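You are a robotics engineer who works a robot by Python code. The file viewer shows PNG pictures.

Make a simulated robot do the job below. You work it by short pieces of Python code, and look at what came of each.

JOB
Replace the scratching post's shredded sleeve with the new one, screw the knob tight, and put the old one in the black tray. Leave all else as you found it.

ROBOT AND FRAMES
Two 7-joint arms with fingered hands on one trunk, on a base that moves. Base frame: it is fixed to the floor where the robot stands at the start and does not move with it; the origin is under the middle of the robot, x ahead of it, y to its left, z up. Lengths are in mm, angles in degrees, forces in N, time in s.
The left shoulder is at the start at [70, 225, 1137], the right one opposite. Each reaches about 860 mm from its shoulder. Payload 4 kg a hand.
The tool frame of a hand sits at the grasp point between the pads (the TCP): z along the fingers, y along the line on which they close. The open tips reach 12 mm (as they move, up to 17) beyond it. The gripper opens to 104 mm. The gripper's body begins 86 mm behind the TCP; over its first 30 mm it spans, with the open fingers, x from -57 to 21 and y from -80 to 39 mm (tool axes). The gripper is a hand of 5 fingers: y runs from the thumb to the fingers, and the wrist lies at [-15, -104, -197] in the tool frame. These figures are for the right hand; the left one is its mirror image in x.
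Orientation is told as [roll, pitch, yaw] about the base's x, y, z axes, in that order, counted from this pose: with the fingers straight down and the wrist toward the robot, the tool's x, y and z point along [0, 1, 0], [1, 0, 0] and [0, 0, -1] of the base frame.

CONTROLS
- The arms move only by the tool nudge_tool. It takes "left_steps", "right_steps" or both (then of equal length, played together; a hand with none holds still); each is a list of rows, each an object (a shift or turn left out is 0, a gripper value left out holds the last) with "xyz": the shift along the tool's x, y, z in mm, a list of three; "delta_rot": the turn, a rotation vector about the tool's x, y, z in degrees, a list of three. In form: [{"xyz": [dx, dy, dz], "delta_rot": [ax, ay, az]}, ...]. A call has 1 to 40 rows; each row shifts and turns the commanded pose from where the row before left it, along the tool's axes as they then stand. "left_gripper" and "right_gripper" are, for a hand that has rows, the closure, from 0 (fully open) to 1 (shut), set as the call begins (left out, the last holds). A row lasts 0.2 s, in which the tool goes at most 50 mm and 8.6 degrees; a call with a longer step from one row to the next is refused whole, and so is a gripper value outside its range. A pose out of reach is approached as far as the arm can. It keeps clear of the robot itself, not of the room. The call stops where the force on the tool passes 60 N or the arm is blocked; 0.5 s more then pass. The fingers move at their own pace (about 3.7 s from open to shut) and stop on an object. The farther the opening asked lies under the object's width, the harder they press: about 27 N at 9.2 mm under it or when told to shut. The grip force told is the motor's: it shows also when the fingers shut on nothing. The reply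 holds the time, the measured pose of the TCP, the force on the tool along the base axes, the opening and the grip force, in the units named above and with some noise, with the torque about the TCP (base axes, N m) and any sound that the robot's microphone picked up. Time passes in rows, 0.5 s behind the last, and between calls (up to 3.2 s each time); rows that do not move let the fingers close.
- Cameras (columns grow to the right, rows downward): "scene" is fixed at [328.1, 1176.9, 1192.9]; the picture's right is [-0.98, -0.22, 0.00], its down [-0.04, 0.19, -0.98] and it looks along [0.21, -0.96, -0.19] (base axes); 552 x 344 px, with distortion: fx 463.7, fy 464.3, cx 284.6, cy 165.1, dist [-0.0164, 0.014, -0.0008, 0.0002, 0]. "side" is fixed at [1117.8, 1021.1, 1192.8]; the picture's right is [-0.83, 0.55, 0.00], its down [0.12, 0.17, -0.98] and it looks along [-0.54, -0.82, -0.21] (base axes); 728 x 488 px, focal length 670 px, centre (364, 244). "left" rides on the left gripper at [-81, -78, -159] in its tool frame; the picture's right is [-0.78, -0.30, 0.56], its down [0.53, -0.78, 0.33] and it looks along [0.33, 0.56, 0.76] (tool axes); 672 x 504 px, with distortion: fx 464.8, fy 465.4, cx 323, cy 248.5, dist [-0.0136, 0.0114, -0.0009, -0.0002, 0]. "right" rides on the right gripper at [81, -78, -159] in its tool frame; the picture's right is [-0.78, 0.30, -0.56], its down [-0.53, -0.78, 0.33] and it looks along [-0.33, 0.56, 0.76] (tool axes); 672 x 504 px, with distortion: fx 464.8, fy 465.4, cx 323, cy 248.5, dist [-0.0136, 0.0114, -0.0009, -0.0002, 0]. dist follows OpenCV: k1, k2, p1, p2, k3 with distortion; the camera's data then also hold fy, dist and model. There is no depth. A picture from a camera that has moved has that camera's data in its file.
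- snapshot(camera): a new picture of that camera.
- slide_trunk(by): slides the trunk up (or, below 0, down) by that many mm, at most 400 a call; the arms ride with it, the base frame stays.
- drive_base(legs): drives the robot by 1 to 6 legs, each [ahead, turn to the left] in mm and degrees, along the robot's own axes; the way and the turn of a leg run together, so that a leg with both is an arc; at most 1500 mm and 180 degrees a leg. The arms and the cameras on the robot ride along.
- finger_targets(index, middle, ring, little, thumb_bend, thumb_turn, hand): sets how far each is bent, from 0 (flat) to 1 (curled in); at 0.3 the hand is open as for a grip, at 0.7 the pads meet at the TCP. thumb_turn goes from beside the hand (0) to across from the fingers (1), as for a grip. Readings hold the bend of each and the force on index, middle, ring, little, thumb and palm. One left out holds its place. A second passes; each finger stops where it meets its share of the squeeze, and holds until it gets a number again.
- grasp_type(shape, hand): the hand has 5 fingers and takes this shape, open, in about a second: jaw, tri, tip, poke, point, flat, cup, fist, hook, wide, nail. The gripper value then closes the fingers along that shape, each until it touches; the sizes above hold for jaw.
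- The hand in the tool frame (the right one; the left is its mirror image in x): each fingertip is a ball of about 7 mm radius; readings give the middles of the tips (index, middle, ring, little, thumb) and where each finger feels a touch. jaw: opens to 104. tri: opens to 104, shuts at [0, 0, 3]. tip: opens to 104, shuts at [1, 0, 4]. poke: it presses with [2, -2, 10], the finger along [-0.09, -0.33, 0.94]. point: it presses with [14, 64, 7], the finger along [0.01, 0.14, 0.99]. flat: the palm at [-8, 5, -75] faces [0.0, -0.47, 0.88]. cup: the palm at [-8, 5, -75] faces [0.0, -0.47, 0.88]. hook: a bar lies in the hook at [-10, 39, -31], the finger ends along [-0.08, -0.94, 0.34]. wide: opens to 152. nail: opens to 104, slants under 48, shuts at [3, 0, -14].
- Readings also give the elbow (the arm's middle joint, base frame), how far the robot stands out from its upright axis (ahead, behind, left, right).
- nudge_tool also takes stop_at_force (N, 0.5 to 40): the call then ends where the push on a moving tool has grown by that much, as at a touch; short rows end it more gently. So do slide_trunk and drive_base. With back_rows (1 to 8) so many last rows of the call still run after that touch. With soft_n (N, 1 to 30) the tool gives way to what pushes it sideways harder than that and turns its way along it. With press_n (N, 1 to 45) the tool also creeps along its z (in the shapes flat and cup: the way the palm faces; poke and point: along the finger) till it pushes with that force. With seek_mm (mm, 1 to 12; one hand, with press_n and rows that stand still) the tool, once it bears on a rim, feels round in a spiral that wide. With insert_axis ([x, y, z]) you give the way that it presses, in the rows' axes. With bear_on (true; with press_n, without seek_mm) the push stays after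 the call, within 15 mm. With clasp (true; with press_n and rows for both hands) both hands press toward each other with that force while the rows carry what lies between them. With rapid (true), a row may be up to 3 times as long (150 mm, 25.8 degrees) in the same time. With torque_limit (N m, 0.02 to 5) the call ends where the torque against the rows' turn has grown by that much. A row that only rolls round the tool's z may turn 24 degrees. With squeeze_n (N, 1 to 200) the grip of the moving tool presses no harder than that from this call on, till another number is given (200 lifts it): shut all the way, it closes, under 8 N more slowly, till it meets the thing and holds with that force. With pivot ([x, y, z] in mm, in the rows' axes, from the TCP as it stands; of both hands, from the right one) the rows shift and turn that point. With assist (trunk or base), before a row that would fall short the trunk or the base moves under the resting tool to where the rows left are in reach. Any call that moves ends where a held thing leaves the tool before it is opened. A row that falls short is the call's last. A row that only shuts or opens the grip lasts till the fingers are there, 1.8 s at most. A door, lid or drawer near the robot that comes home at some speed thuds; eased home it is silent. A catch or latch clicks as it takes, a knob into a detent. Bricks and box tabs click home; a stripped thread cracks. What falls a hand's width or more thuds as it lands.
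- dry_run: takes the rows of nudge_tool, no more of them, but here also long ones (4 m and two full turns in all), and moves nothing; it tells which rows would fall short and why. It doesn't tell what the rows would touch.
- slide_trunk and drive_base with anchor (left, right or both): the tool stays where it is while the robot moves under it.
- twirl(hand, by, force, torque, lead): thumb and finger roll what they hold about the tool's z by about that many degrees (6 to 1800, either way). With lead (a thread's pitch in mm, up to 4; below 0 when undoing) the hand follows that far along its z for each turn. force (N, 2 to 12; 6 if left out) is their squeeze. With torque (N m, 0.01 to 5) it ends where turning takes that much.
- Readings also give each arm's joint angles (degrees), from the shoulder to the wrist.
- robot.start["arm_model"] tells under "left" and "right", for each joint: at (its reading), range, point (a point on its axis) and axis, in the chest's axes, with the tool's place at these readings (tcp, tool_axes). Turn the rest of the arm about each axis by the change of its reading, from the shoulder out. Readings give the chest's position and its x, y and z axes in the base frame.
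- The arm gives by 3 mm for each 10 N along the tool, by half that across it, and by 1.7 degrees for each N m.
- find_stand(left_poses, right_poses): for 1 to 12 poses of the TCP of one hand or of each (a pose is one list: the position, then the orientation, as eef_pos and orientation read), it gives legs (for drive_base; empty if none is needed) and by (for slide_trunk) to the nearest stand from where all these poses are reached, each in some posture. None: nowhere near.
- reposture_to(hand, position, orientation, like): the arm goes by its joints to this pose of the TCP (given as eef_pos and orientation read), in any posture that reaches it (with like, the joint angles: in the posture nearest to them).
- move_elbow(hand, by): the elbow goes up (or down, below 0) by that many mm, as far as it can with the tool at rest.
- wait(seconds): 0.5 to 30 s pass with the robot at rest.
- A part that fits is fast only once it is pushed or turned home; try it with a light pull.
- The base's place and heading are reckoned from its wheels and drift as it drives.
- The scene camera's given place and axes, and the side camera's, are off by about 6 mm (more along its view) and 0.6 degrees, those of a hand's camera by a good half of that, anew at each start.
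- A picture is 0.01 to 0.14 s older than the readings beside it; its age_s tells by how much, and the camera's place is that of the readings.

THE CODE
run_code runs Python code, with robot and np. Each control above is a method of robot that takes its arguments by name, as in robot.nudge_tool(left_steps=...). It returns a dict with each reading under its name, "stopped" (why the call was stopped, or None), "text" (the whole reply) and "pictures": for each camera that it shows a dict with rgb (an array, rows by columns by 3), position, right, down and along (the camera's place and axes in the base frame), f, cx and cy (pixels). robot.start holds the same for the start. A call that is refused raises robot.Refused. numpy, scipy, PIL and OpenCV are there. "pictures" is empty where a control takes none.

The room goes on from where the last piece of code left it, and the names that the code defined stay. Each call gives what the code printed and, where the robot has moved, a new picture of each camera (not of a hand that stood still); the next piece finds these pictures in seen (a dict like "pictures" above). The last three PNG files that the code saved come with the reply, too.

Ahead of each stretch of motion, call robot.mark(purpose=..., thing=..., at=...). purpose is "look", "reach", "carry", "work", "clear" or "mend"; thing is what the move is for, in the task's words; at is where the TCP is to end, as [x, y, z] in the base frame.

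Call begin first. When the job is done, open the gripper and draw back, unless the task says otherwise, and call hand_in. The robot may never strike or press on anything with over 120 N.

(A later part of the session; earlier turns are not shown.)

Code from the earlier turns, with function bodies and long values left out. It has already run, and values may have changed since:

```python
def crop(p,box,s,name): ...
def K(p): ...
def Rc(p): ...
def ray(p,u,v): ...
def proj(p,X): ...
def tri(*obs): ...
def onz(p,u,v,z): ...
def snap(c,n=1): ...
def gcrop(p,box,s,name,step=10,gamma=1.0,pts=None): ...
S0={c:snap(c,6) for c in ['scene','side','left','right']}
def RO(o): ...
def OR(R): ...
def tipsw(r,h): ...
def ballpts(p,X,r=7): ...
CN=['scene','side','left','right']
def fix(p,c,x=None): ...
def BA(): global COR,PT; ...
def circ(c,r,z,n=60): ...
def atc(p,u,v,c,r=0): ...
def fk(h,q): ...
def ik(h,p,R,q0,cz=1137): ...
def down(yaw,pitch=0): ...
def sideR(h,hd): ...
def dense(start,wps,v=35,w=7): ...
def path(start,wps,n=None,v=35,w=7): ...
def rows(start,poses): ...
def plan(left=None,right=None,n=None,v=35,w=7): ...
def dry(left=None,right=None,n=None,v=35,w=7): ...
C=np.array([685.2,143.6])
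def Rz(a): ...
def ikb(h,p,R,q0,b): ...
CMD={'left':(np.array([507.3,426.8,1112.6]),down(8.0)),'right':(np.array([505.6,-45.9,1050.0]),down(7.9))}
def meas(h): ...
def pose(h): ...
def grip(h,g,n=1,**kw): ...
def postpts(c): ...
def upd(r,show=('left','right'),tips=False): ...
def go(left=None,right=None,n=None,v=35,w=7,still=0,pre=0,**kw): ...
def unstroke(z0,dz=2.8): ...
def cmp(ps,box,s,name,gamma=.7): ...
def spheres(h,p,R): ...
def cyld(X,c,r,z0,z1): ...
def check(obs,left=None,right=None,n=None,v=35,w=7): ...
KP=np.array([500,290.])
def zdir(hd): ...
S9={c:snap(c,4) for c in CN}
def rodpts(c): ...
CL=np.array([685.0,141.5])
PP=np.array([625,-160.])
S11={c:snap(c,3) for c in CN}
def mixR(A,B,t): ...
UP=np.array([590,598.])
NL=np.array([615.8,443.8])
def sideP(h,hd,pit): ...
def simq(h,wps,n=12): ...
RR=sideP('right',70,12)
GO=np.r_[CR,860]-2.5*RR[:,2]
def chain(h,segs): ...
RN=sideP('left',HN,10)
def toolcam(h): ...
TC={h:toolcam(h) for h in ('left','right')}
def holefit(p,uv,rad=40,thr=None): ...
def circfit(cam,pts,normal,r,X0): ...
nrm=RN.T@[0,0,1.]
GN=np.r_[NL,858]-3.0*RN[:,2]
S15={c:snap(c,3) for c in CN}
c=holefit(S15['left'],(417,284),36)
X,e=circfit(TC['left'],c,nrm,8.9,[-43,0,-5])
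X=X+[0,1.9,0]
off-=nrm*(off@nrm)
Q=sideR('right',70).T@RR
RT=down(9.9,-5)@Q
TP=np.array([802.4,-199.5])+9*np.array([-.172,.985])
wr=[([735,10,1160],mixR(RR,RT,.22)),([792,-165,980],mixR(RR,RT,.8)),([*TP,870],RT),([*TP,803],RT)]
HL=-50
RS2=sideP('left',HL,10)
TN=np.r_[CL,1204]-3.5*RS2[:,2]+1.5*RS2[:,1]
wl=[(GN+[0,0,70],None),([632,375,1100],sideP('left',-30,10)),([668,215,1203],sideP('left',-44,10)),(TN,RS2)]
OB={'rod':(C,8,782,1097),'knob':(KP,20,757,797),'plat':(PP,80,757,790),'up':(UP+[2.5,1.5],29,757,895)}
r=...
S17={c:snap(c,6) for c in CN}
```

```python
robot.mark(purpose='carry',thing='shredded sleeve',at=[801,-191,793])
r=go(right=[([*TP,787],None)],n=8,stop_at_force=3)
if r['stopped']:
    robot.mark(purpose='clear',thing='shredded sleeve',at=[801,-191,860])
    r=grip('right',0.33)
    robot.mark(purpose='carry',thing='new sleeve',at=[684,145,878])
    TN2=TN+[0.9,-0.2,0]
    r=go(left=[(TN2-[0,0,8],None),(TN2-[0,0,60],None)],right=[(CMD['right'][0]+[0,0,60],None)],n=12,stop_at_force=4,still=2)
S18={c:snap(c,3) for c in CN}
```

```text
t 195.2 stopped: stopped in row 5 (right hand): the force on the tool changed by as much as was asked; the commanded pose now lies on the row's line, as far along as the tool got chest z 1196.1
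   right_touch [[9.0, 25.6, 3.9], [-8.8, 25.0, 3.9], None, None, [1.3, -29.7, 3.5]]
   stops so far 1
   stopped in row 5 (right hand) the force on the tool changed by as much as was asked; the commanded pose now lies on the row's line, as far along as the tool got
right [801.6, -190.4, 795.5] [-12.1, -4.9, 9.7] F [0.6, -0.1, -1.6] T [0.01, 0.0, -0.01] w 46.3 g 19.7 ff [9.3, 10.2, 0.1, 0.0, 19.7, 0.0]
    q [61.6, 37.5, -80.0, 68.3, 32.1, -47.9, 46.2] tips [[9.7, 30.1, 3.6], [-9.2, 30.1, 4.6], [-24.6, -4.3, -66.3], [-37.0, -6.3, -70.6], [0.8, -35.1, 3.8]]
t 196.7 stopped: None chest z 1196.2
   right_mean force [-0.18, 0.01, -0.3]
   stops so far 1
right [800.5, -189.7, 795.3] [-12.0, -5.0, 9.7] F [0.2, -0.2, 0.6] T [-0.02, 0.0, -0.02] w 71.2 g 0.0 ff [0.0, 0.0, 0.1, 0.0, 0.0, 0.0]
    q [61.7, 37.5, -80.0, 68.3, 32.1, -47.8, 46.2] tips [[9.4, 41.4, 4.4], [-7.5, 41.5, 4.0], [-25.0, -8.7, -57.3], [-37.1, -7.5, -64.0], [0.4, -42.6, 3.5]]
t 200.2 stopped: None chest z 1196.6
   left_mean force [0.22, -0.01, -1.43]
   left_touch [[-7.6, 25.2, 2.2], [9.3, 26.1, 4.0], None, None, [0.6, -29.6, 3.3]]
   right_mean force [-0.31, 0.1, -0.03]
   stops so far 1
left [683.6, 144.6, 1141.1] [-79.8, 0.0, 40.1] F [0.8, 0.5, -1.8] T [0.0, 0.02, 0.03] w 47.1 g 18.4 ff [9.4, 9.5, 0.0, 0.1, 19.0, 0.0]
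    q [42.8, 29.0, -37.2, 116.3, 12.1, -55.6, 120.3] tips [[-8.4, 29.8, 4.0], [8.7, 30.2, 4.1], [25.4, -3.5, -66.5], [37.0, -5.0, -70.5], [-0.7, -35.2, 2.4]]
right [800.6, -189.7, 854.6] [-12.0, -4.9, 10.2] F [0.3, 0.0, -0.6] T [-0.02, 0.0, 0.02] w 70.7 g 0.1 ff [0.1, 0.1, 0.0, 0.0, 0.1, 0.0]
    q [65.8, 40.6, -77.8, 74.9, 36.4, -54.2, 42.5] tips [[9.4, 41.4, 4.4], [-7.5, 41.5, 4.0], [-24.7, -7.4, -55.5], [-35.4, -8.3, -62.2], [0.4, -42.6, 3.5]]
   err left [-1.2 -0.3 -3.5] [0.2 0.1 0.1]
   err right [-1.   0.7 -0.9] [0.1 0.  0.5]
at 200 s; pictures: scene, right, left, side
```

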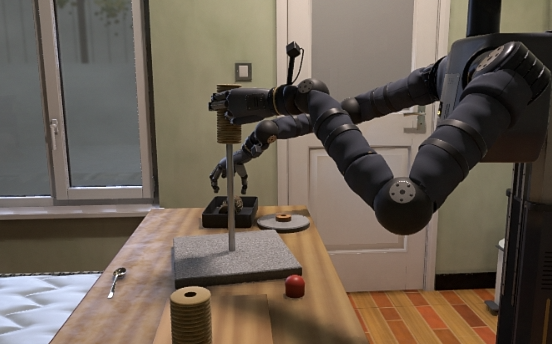

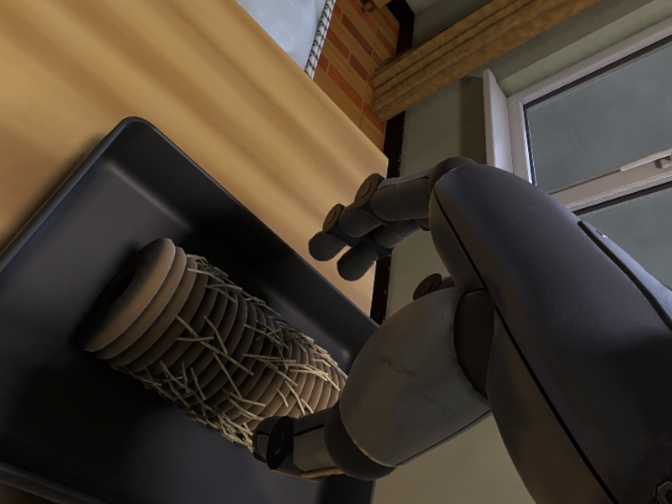

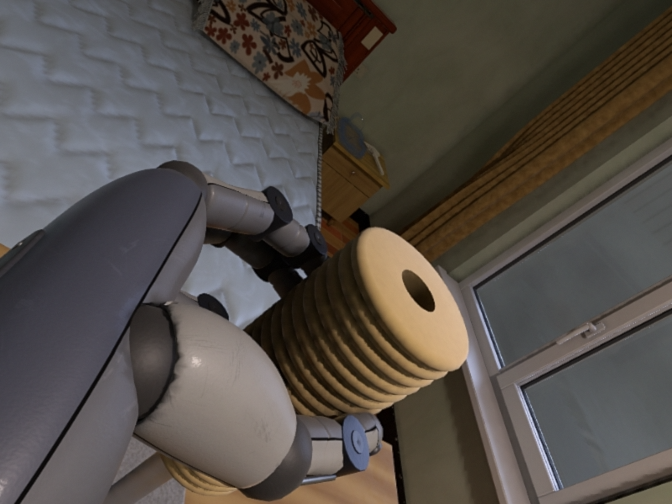

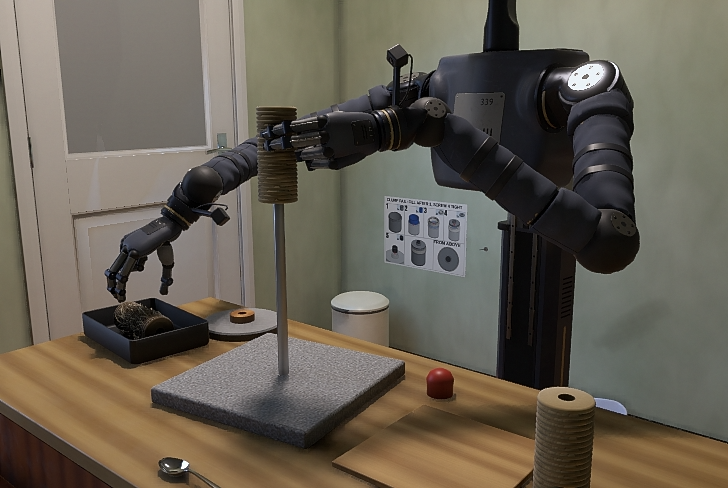

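```python
BOT=np.r_[TN2[:2]+[-1.5,-1.5],872]
wl=[(BOT,None)]; wr=[([700,-172,860],mixR(RT,down(10),.6)),([*PP,825],down(10))]
r=dry(wl,wr,n=30)
if 'every row' in r['text']: r=go(wl,wr,n=30,stop_at_force=5,still=2)
S19={c:snap(c,3) for c in CN}
cmp([S0['side'],S19['side']],(235,265,335,395),6,'a.png')
```

```text
30 rows: every row is in reach
left fingertips at the last pose, as now bent (base frame): [[707.0, 158.0, 877.0], [706.0, 161.0, 861.0], [633.0, 194.0, 857.0], [629.0, 198.0, 846.0], [656.0, 118.0, 870.0]]
right fingertips at the last pose, as now bent (base frame): [[663.0, -145.0, 821.0], [667.0, -162.0, 821.0], [622.0, -187.0, 880.0], [623.0, -198.0, 887.0], [582.0, -169.0, 822.0]]
t 207.9 stopped: stopped in row 19 (left hand): the force on the tool changed by as much as was asked; the commanded pose now lies on the row's line, as far along as the tool got chest z 1195.2
   left_touch [[-9.1, 27.1, 4.1], [7.5, 27.1, 4.4], None, None, [0.0, -28.7, 2.9]]
   stops so far 1
   stopped in row 19 (left hand) the force on the tool changed by as much as was asked; the commanded pose now lies on the row's line, as far along as the tool got
left [683.9, 144.9, 972.4] [-79.6, 0.3, 40.1] F [2.0, 1.4, -1.6] T [-0.06, 0.08, 0.01] w 47.0 g 18.6 ff [9.8, 10.6, 0.0, 0.0, 17.5, 0.1]
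    q [22.7, 25.7, -37.2, 105.0, -7.1, -32.2, 124.6] tips [[-9.3, 30.6, 3.5], [8.2, 31.5, 3.9], [25.4, -3.5, -66.5], [37.0, -5.0, -70.5], [0.8, -33.3, 1.6]]
right [687.3, -170.5, 858.5] [-3.9, -1.7, 10.1] F [-1.2, -0.3, 0.4] T [0.01, 0.01, -0.02] w 70.7 g 0.1 ff [0.0, 0.0, 0.0, 0.0, 0.1, 0.0]
    q [60.5, 53.4, -76.4, 101.8, 37.3, -60.8, 54.9] tips [[8.6, 42.1, 3.6], [-7.5, 41.5, 4.0], [-24.7, -7.4, -55.5], [-35.4, -8.3, -62.2], [0.4, -42.6, 3.5]]
at 208 s; pictures: scene, right, left, side, a.png
```

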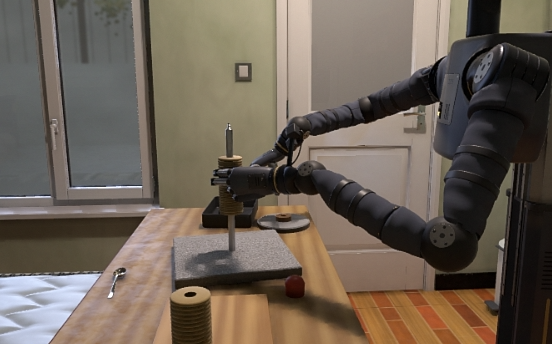

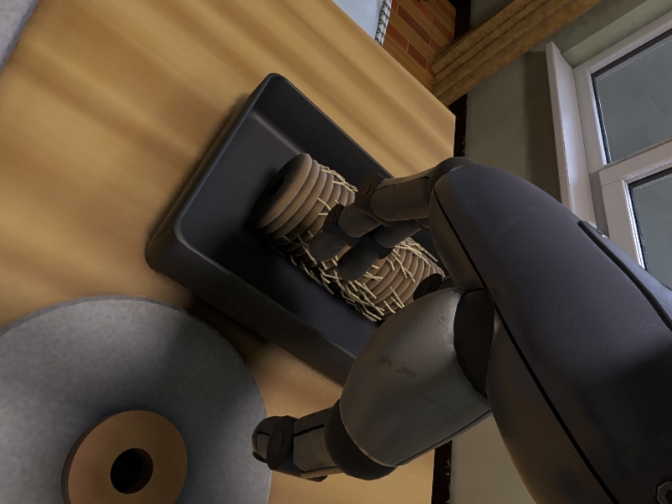

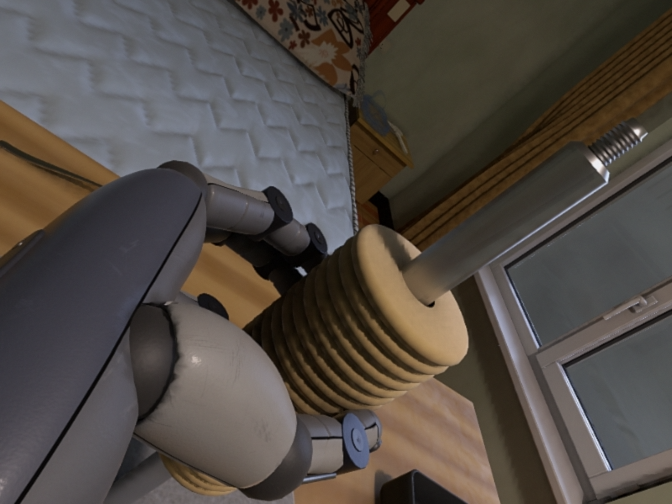

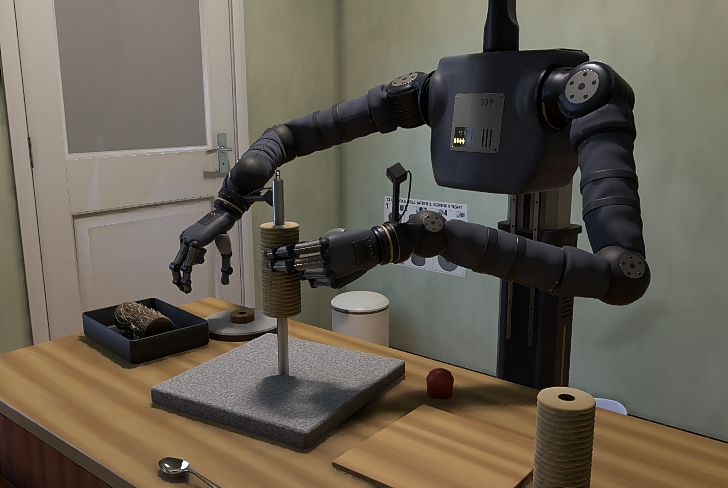

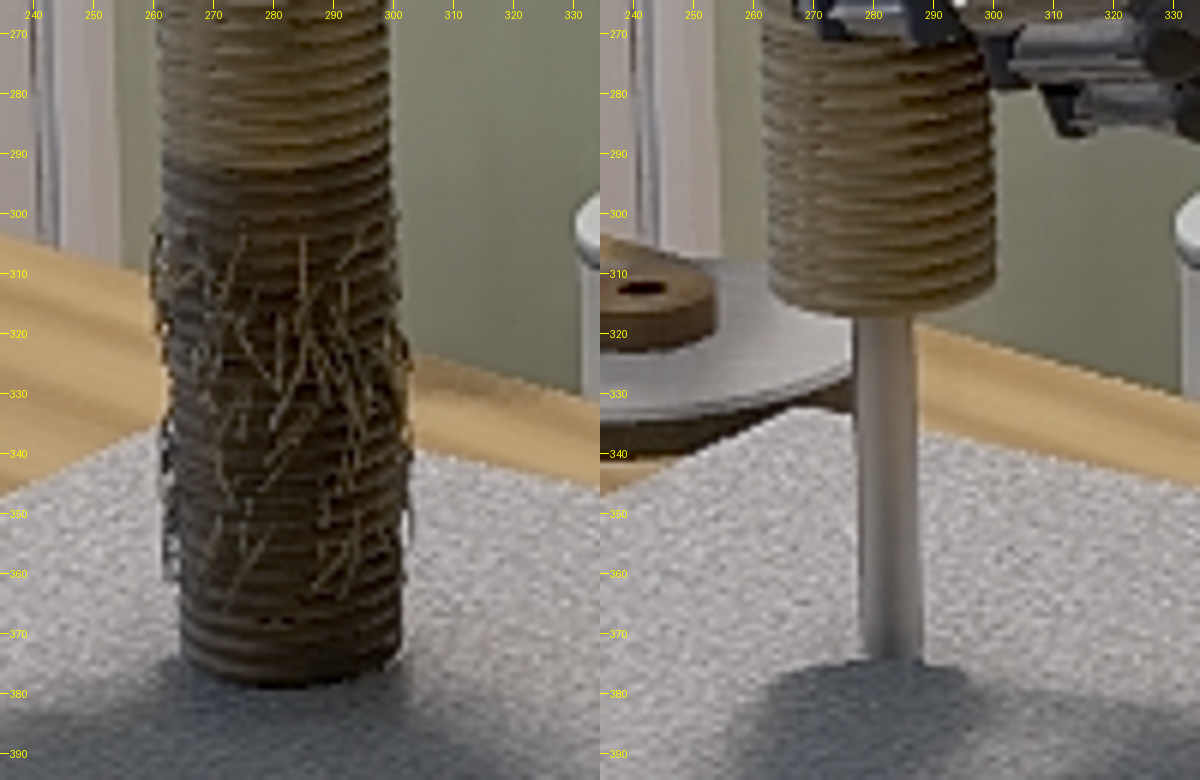

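```python
CMD['left']=(CMD['left'][0],RS2); p0=CMD['left'][0].copy()
wl=[(p0+[0.9,0.7,-8],None),(np.r_[p0[:2]+[1.3,1.0],870],None)]
r=go(wl,[([640,-163,845],down(10)),([*PP,825],down(10))],n=16,stop_at_force=5,still=2)
S19={c:snap(c,3) for c in CN}
cmp([S0['side'],S19['side']],(235,265,335,395),6,'a.png')
```

```text
t 212.8 stopped: None chest z 1196.4
   left_mean force [1.59, 2.51, 1.75]
   left_touch [[-9.4, 26.1, 3.4], [8.9, 26.3, 3.7], None, None, [-1.3, -29.8, 3.4]]
   right_mean force [-0.33, 0.1, -0.13]
   stops so far 1
left [683.9, 144.8, 875.0] [-79.9, 0.0, 40.1] F [1.5, 2.4, 2.4] T [-0.04, 0.02, 0.06] w 46.7 g 17.4 ff [9.5, 9.3, 0.0, 0.0, 16.3, 0.1]
    q [14.4, 18.0, -32.1, 90.7, -18.3, -15.4, 125.4] tips [[-9.4, 29.9, 4.2], [8.2, 31.5, 3.9], [25.4, -3.5, -66.5], [37.0, -5.0, -70.5], [-1.3, -34.6, 2.6]]
right [626.2, -160.1, 825.5] [0.1, -0.1, 10.0] F [-0.1, 0.0, 0.2] T [0.02, 0.02, 0.02] w 70.7 g 0.0 ff [0.0, 0.2, 0.0, 0.0, 0.1, 0.0]
    q [53.1, 57.3, -76.4, 110.6, 32.5, -59.4, 62.9] tips [[8.6, 42.1, 3.6], [-7.5, 41.5, 4.0], [-24.7, -7.4, -55.5], [-35.4, -8.3, -62.2], [0.4, -42.6, 3.5]]
   err left [-1.3 -1.1  5. ] [0.1 0.1 0.1]
   err right [ 1.2 -0.1  0.5] [ 0.1 -0.1  0. ]
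at 213 s; pictures: scene, right, left, side, a.png
```

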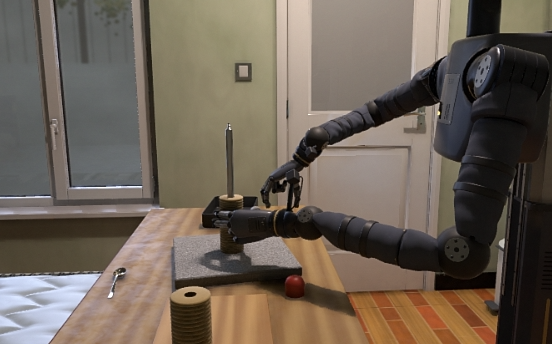

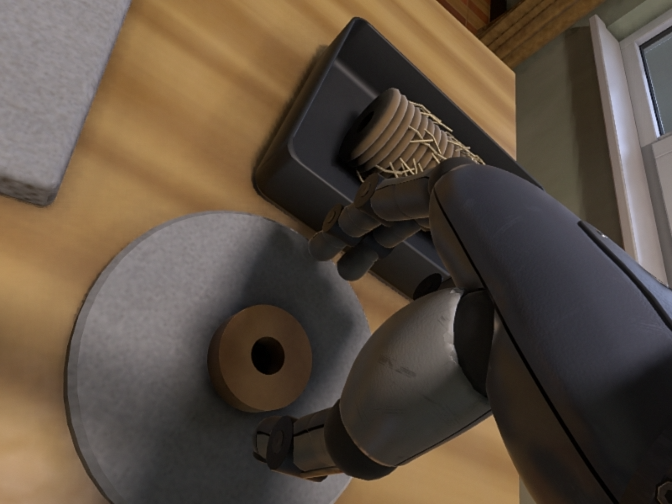

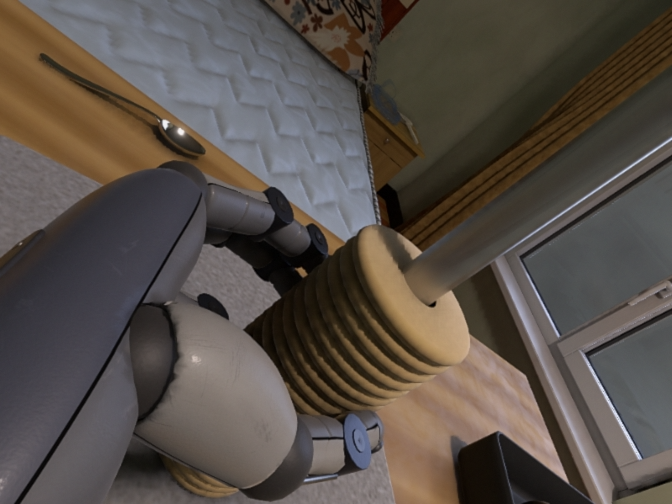

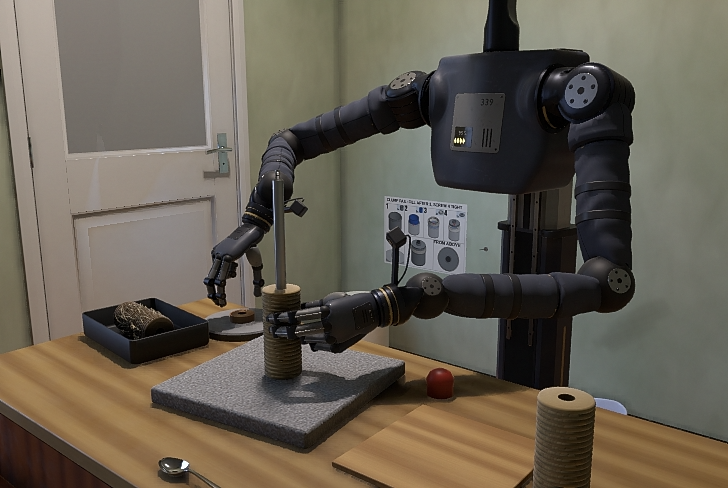

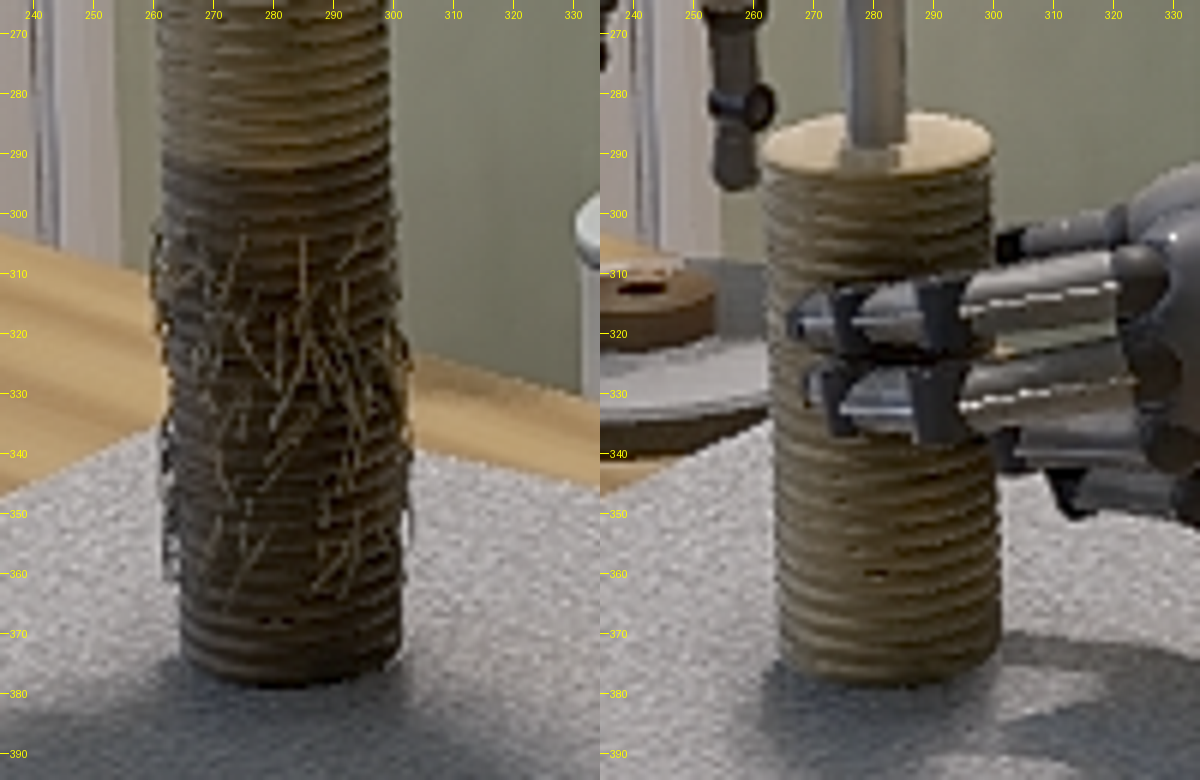

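```python
robot.mark(purpose='clear',thing='new sleeve',at=[638,199,885])
r=grip('left',0.14)
CMD['left']=(meas('left')[0]*.7+.3*CMD['left'][0],RS2)
UC=np.array([593.1,599.3]); HU=-14; RU2=sideP('left',HU,10); GU2=np.r_[UC,852]-3.2*RU2[:,2]
p0=CMD['left'][0]
wl=[(p0-66*zdir(HL)+[0,0,10],RS2),([560,350,890],sideP('left',-34,10)),([503,555,865],sideP('left',-18,10)),(GU2-70*zdir(HU),RU2)]
wr=[([624.3,-160.3,788.8],down(10))]
OB={'new':(C,29,782,919),'rod':(C,8,782,1097),'knob':(KP,20,757,797),'up':(UC,29,757,895)}
check(OB,wl,wr); r=dry(wl,wr)
if 'every row' in r['text']:
    robot.mark(purpose='reach',thing='upper sleeve and platform',at=[round(x) for x in GU2])
    r=go(wl,wr)
S20={c:snap(c,3) for c in CN}
cmp([S11['right'],S20['right']],(220,220,400,470),3.5,'a.png')
```

```text
t 214.3 stopped: None chest z 1196.4
   left_mean force [0.06, 0.78, 0.55]
   stops so far 1
left [684.9, 144.5, 874.1] [-79.8, 0.0, 40.1] F [-0.2, -0.4, -1.1] T [0.04, 0.02, 0.01] w 90.3 g 0.0 ff [0.0, 0.1, 0.0, 0.0, 0.0, 0.0]
    q [14.4, 17.8, -32.1, 90.5, -18.4, -15.3, 125.3] tips [[-8.7, 52.1, 3.5], [7.4, 52.1, 4.4], [24.6, -6.3, -57.8], [36.8, -9.3, -63.0], [-0.2, -52.7, 3.0]]
hands [226, 234, 250, 270, 293, 319, 346, 376, 406, 437, 469, 502, 535, 568, 600, 615, 621]
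left new [0, 11, 39, 70, 98, 128, 157, 187, 218, 249, 280, 311, 342, 371, 397, 414, 422]
left rod [20, 32, 60, 91, 119, 149, 178, 208, 239, 270, 301, 332, 363, 392, 418, 435, 443]
left knob [55, 54, 55, 54, 56, 65, 80, 83, 88, 100, 118, 141, 167, 196, 225, 247, 257]
left up [300, 282, 258, 235, 212, 189, 162, 133, 106, 82, 63, 50, 35, 29, 30, 34, 38]
17 rows: every row is in reach
left fingertips at the last pose, as now bent (base frame): [[538.0, 666.0, 862.0], [535.0, 667.0, 846.0], [459.0, 625.0, 840.0], [452.0, 625.0, 830.0], [510.0, 566.0, 853.0]]
right fingertips at the last pose, as now bent (base frame): [[665.0, -145.0, 785.0], [668.0, -161.0, 785.0], [623.0, -187.0, 844.0], [623.0, -198.0, 851.0], [583.0, -168.0, 786.0]]
t 218.1 stopped: None chest z 1196.9
   stops so far 1
left [519.6, 617.8, 854.4] [-80.3, 0.0, 75.7] F [-0.1, -0.3, 0.3] T [0.01, 0.03, 0.02] w 90.0 g 0.1 ff [0.0, 0.1, 0.0, 0.0, 0.0, 0.2]
    q [-14.4, 36.1, 16.2, 84.3, -11.5, 1.9, 134.2] tips [[-8.7, 52.1, 3.5], [7.4, 52.1, 4.4], [25.4, -7.2, -55.9], [37.1, -7.9, -62.6], [-0.6, -52.0, 3.2]]
right [624.6, -160.1, 789.7] [0.1, -0.1, 10.0] F [-0.4, 0.2, 0.5] T [0.01, -0.02, 0.02] w 70.7 g 0.0 ff [0.0, 0.0, 0.1, 0.0, 0.0, 0.0]
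    q [49.3, 55.3, -77.2, 106.7, 28.0, -55.8, 64.5] tips [[8.6, 42.1, 3.6], [-7.5, 41.5, 4.0], [-24.7, -7.4, -55.5], [-35.4, -8.3, -62.2], [0.4, -42.6, 3.5]]
   err left [-2.5  0.8  1.8] [-0.1 -0.3 -0.3]
   err right [0.3 0.2 0.9] [ 0.1 -0.1  0. ]
at 218 s; pictures: scene, right, left, side, a.png
```

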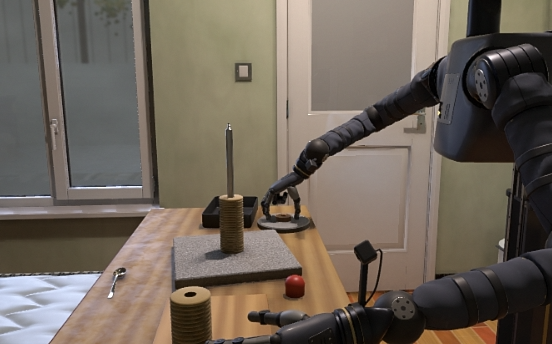

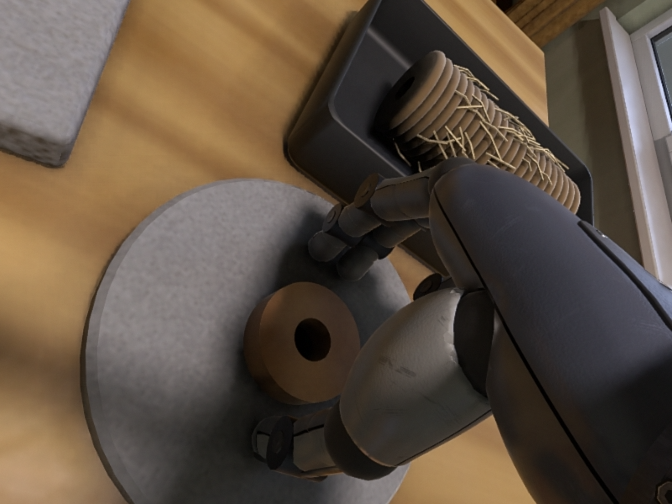

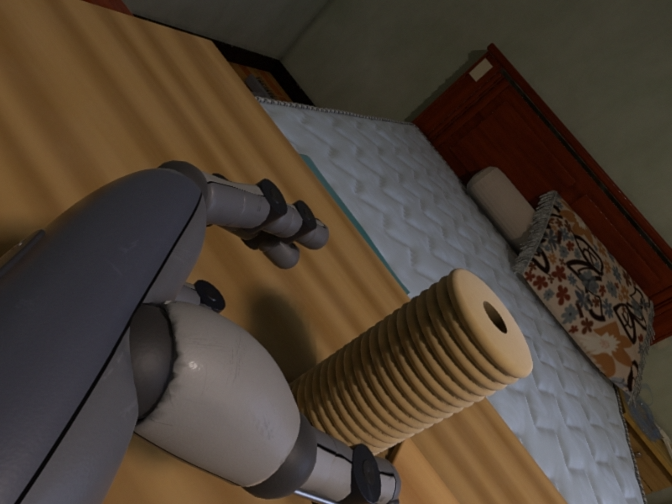

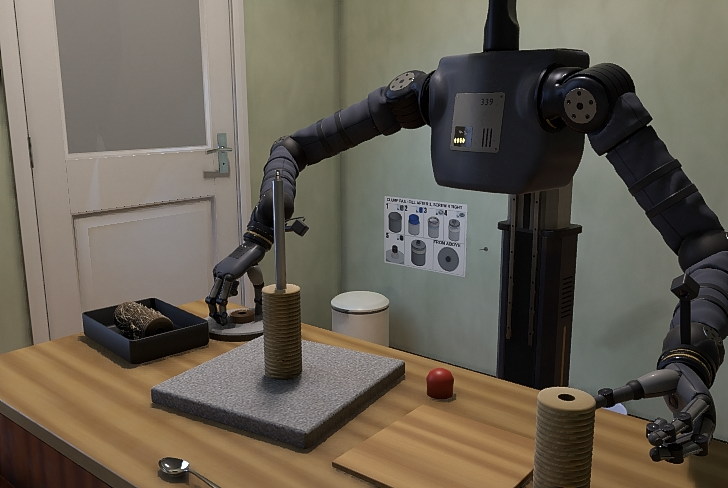

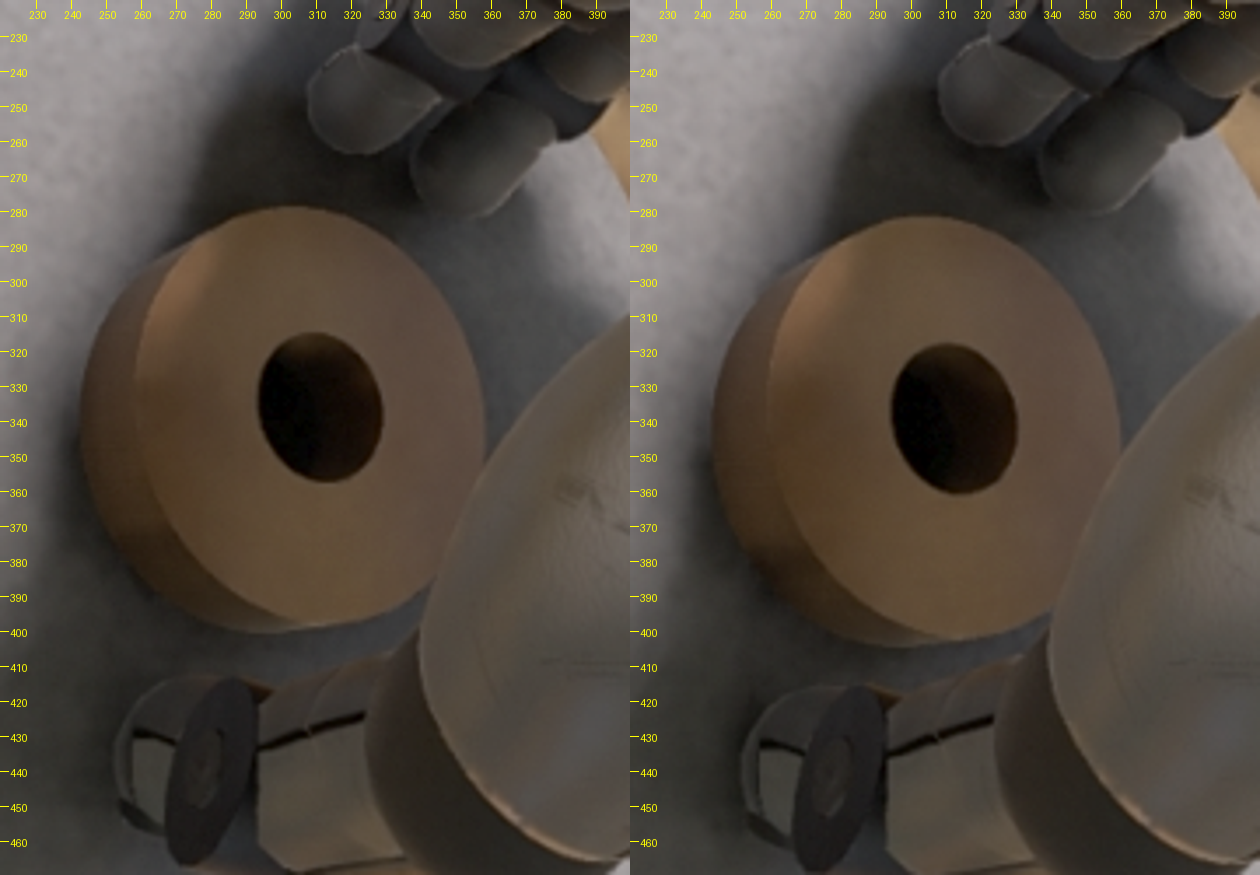

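```python
c=holefit(S20['left'],(495,317),30); X,e=circfit(TC['left'],c,nrm,8.9,[-55,0,65]); X=X+[0,1.9,0]
Wc=CMD['left'][0]+RU2@X; print(X,e,Wc)
GU2=np.r_[Wc[:2],Wc[2]-45]-3.0*RU2[:,2]+0.5*RU2[:,1]; print(GU2)
assert np.linalg.norm(GU2-[590,600,852])<8
Rr=CMD['right'][1]; pr=CMD['right'][0]+Rr@[-.9,-.9,0.3]
r=go([(GU2,None)],[(pr,None)],n=7)
z=[{'xyz':[0,0,0]}]*4
r=upd(robot.nudge_tool(left_steps=z,right_steps=z,left_gripper=0.61,right_gripper=0.72))
S21={c:snap(c,3) for c in CN}
TN=np.r_[CL+[0.8,0],1203]-3.5*RS2[:,2]+1.2*RS2[:,1]
wl=[(GU2+[0,0,60],None),([622,460,1080],sideP('left',-26,10)),([668,225,1203],sideP('left',-44,10)),(TN,RS2)]
r=dry(wl,n=20); simq('left',wl,6)
```

```text
[-53.76  -0.96  67.82] 0.14 [595.75302929 597.64913642 893.72211956]
[593.00732598 598.84902396 849.24306409]
t 219.8 stopped: None chest z 1196.9
   stops so far 1
left [591.2, 599.2, 849.5] [-80.3, 0.1, 75.8] F [-0.8, 0.1, 0.0] T [0.01, -0.01, -0.02] w 90.0 g 0.1 ff [0.1, 0.1, 0.0, 0.0, 0.0, 0.1]
    q [-1.0, 33.3, 8.7, 77.2, -12.6, -1.4, 130.2] tips [[-8.7, 52.1, 3.5], [7.4, 52.1, 4.4], [25.4, -7.2, -55.9], [37.1, -7.9, -62.6], [-0.6, -52.0, 3.2]]
right [624.5, -161.0, 789.2] [0.1, -0.1, 10.0] F [-0.3, -0.5, 1.0] T [0.01, -0.03, -0.01] w 70.7 g 0.2 ff [0.0, 0.2, 0.1, 0.1, 0.0, 0.1]
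    q [49.2, 55.5, -77.2, 106.9, 28.0, -55.7, 64.5] tips [[8.6, 42.1, 3.6], [-7.5, 41.5, 4.0], [-24.7, -7.4, -55.5], [-35.4, -8.3, -62.2], [0.4, -42.6, 3.5]]
   err left [-1.8  0.4  0.3] [-0.2 -0.3 -0.2]
   err right [0.9 0.3 0.7] [ 0.1 -0.1  0. ]
t 221.9 stopped: None chest z 1196.9
   left_mean force [0.04, 0.03, 0.02]
   left_touch [[-8.9, 27.5, 4.4], [9.0, 27.4, 3.7], None, None, [-0.1, -28.8, 3.0]]
   right_mean force [-0.16, -0.15, -0.02]
   right_touch [[7.7, 20.0, 3.6], [-6.2, 19.0, 4.4], None, None, [-0.4, -25.3, 3.1]]
   stops so far 1
left [591.4, 599.8, 848.7] [-80.1, 0.0, 75.8] F [1.2, 0.8, -0.1] T [0.01, -0.02, 0.02] w 46.0 g 15.6 ff [8.4, 9.1, 0.0, 0.0, 17.1, 0.0]
    q [-1.1, 33.4, 8.7, 77.3, -12.6, -1.4, 130.2] tips [[-9.0, 31.6, 3.6], [9.6, 32.5, 4.1], [24.7, -6.7, -64.1], [36.4, -6.3, -69.0], [-0.2, -34.9, 2.8]]
right [624.6, -160.8, 789.2] [0.1, -0.2, 10.0] F [-0.2, 0.4, -0.8] T [0.04, -0.05, 0.04] w 35.0 g 15.3 ff [8.5, 7.4, 0.0, 0.0, 15.6, 0.0]
    q [49.2, 55.5, -77.2, 106.8, 27.9, -55.6, 64.5] tips [[9.2, 25.4, 4.2], [-9.4, 24.0, 4.1], [-24.7, -6.0, -63.9], [-36.3, -7.1, -70.1], [0.1, -30.1, 3.4]]
20 rows: every row is in reach
left fingertips at the last pose, as now bent (base frame): [[711.0, 161.0, 1212.0], [709.0, 163.0, 1195.0], [635.0, 192.0, 1191.0], [631.0, 197.0, 1181.0], [659.0, 120.0, 1204.0]]
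    [594. 595. 932.] [ -4.  45.   6.  91.  -5. -13. 134.] 0.0 [ 76. 469. 963.]
    [ 608.  526. 1026.] [ -3.  56.   2. 107.   5. -26. 136.] 0.0 [  78.  510. 1011.]
    [ 627.  434. 1101.] [ 11.  59.  -8. 118.  13. -39. 133.] 0.0 [ 119.  525. 1034.]
    [ 646.  337. 1168.] [ 33.  53. -20. 122.  22. -52. 126.] 0.0 [ 195.  513. 1037.]
    [ 668.  227. 1203.] [ 48.  39. -31. 121.  21. -62. 122.] 0.0 [ 282.  465. 1034.]
    [ 685.  145. 1204.] [ 52.  29. -37. 116.  19. -62. 121.] 0.0 [ 326.  419. 1030.]
at 222 s; pictures: scene, right, left, side
```

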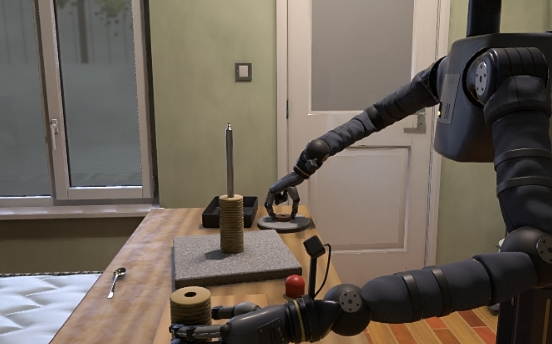

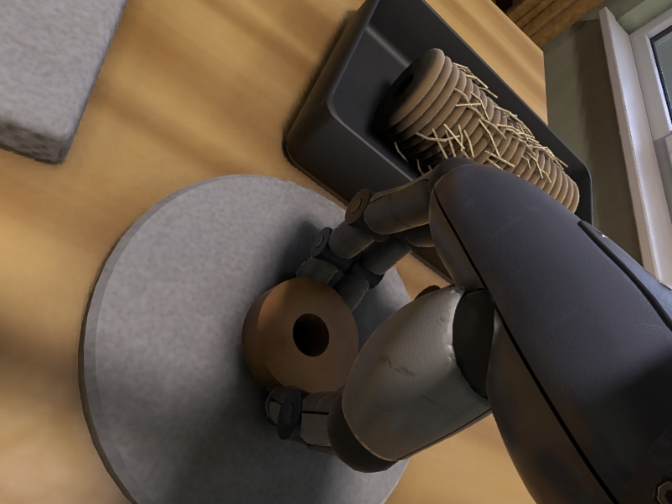

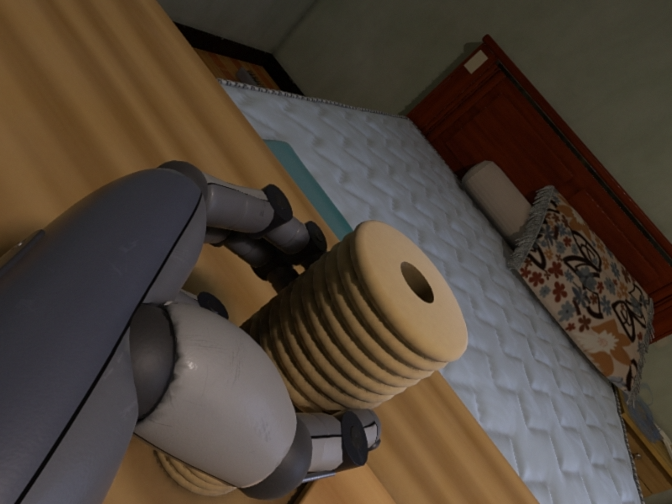

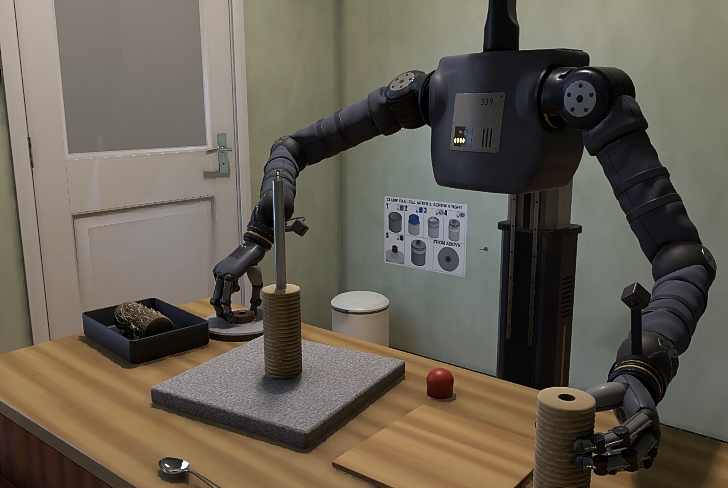

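```python
robot.mark(purpose='carry',thing='upper sleeve',at=[684,144,1011])
r=go(wl,n=20)
S22={c:snap(c,6) for c in CN}
cmp([S17['side'],S22['side']],(240,50,320,200),7,'a.png')
cmp([S17['scene'],S22['scene']],(200,45,260,145),10,'b.png')
```

```text
t 226.5 stopped: None chest z 1196.1
   left_touch [[-9.0, 27.2, 4.4], [8.9, 26.2, 4.1], None, None, [1.0, -29.4, 2.7]]
   stops so far 1
left [685.2, 143.6, 1203.6] [-79.8, -0.3, 40.1] F [-0.4, 0.3, -1.4] T [0.03, -0.01, 0.04] w 46.6 g 18.3 ff [8.7, 9.8, 0.0, 0.1, 18.5, 0.0]
    q [55.0, 31.2, -40.6, 116.1, 18.6, -61.7, 123.6] tips [[-8.8, 30.9, 4.0], [9.8, 30.4, 4.3], [25.3, -4.1, -64.4], [37.0, -4.1, -70.5], [0.6, -33.6, 3.2]]
   err left [ 0.7 -1.3 -0. ] [ 0.3 -0.1  0.1]
at 226 s; pictures: scene, left, side, a.png, b.png
```

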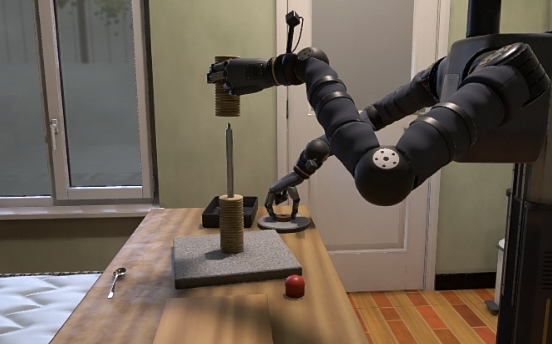

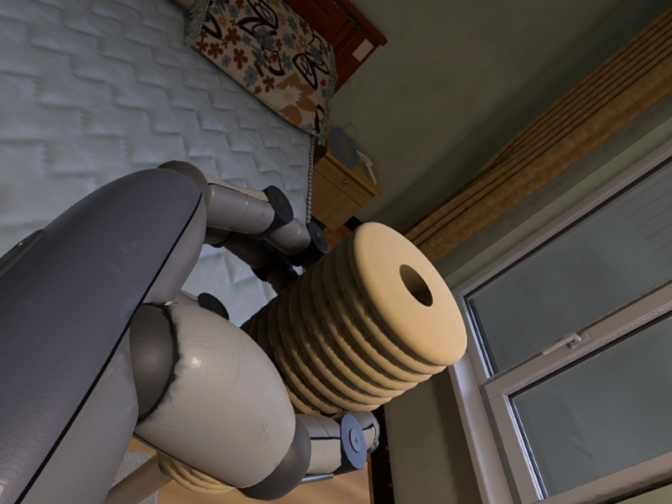

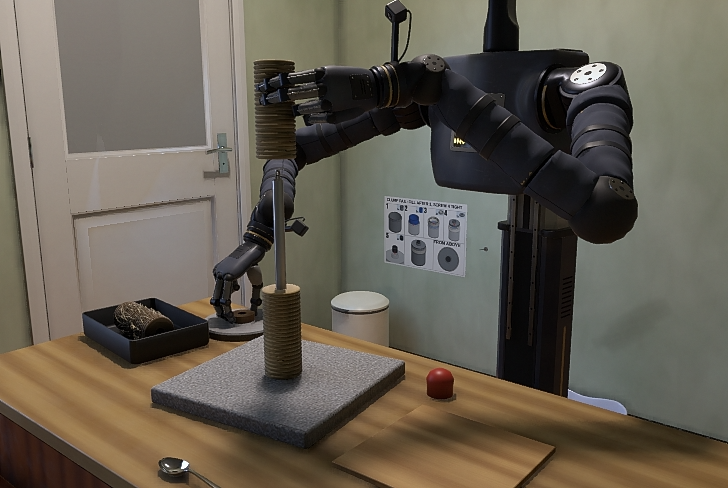

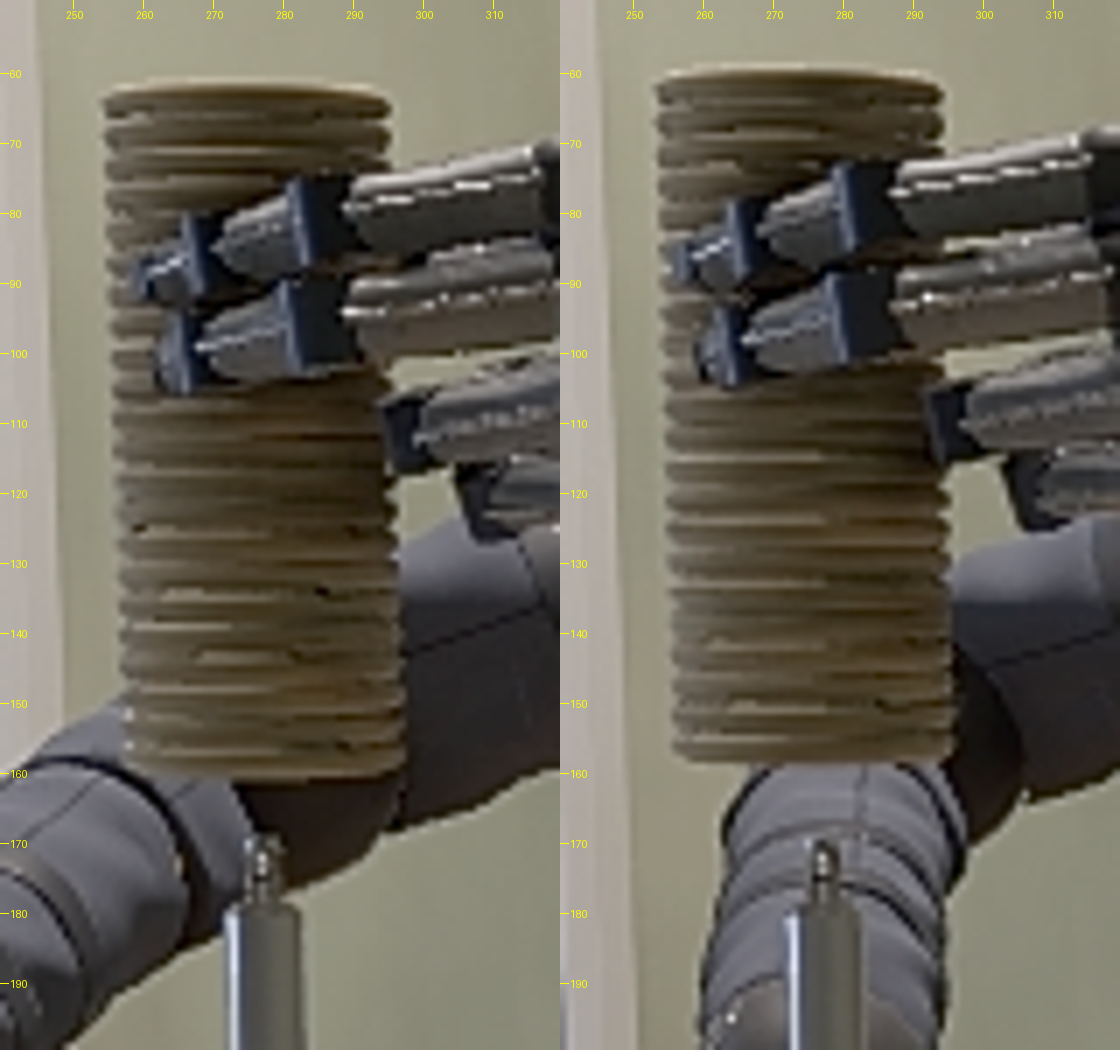

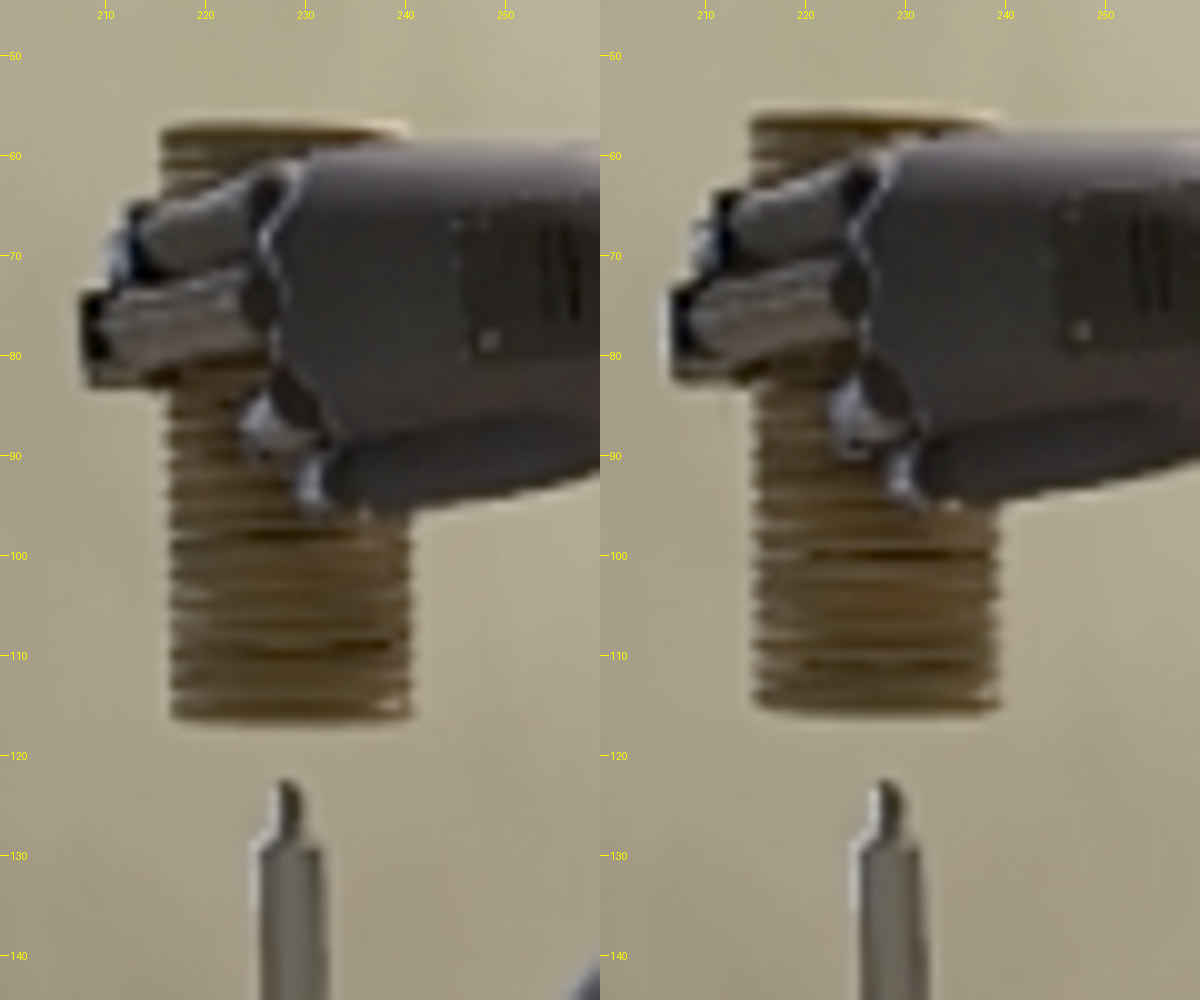

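```python
T2=TN+[-2.2,-1.1,0]
r=go([(T2-[0,0,9],None),(np.r_[T2[:2]+[0.2,0.3],1006],None)],n=26,stop_at_force=6,still=2)
S23={c:snap(c,3) for c in CN}
cmp([S9['side'],S23['side']],(240,160,320,310),7,'a.png')
```

```text
t 230.6 stopped: stopped in row 12 (left hand): the force on the tool changed by as much as was asked; the commanded pose now lies on the row's line, as far along as the tool got chest z 1196.4
   left_touch [[-8.5, 27.3, 3.7], [8.7, 27.9, 3.9], None, None, [2.0, -30.0, 3.2]]
   stops so far 1
   stopped in row 12 (left hand) the force on the tool changed by as much as was asked; the commanded pose now lies on the row's line, as far along as the tool got
left [682.2, 144.7, 1125.3] [-79.9, -0.6, 40.2] F [3.8, 1.0, -0.8] T [0.04, -0.08, 0.02] w 47.1 g 18.2 ff [9.1, 10.9, 0.1, 0.1, 17.1, 0.1]
    q [43.3, 31.8, -41.6, 116.4, 8.6, -53.3, 125.8] tips [[-8.8, 32.0, 3.5], [8.8, 31.3, 4.7], [25.3, -4.1, -64.4], [37.0, -4.1, -70.5], [1.4, -33.5, 2.8]]
at 231 s; pictures: scene, left, side, a.png
```

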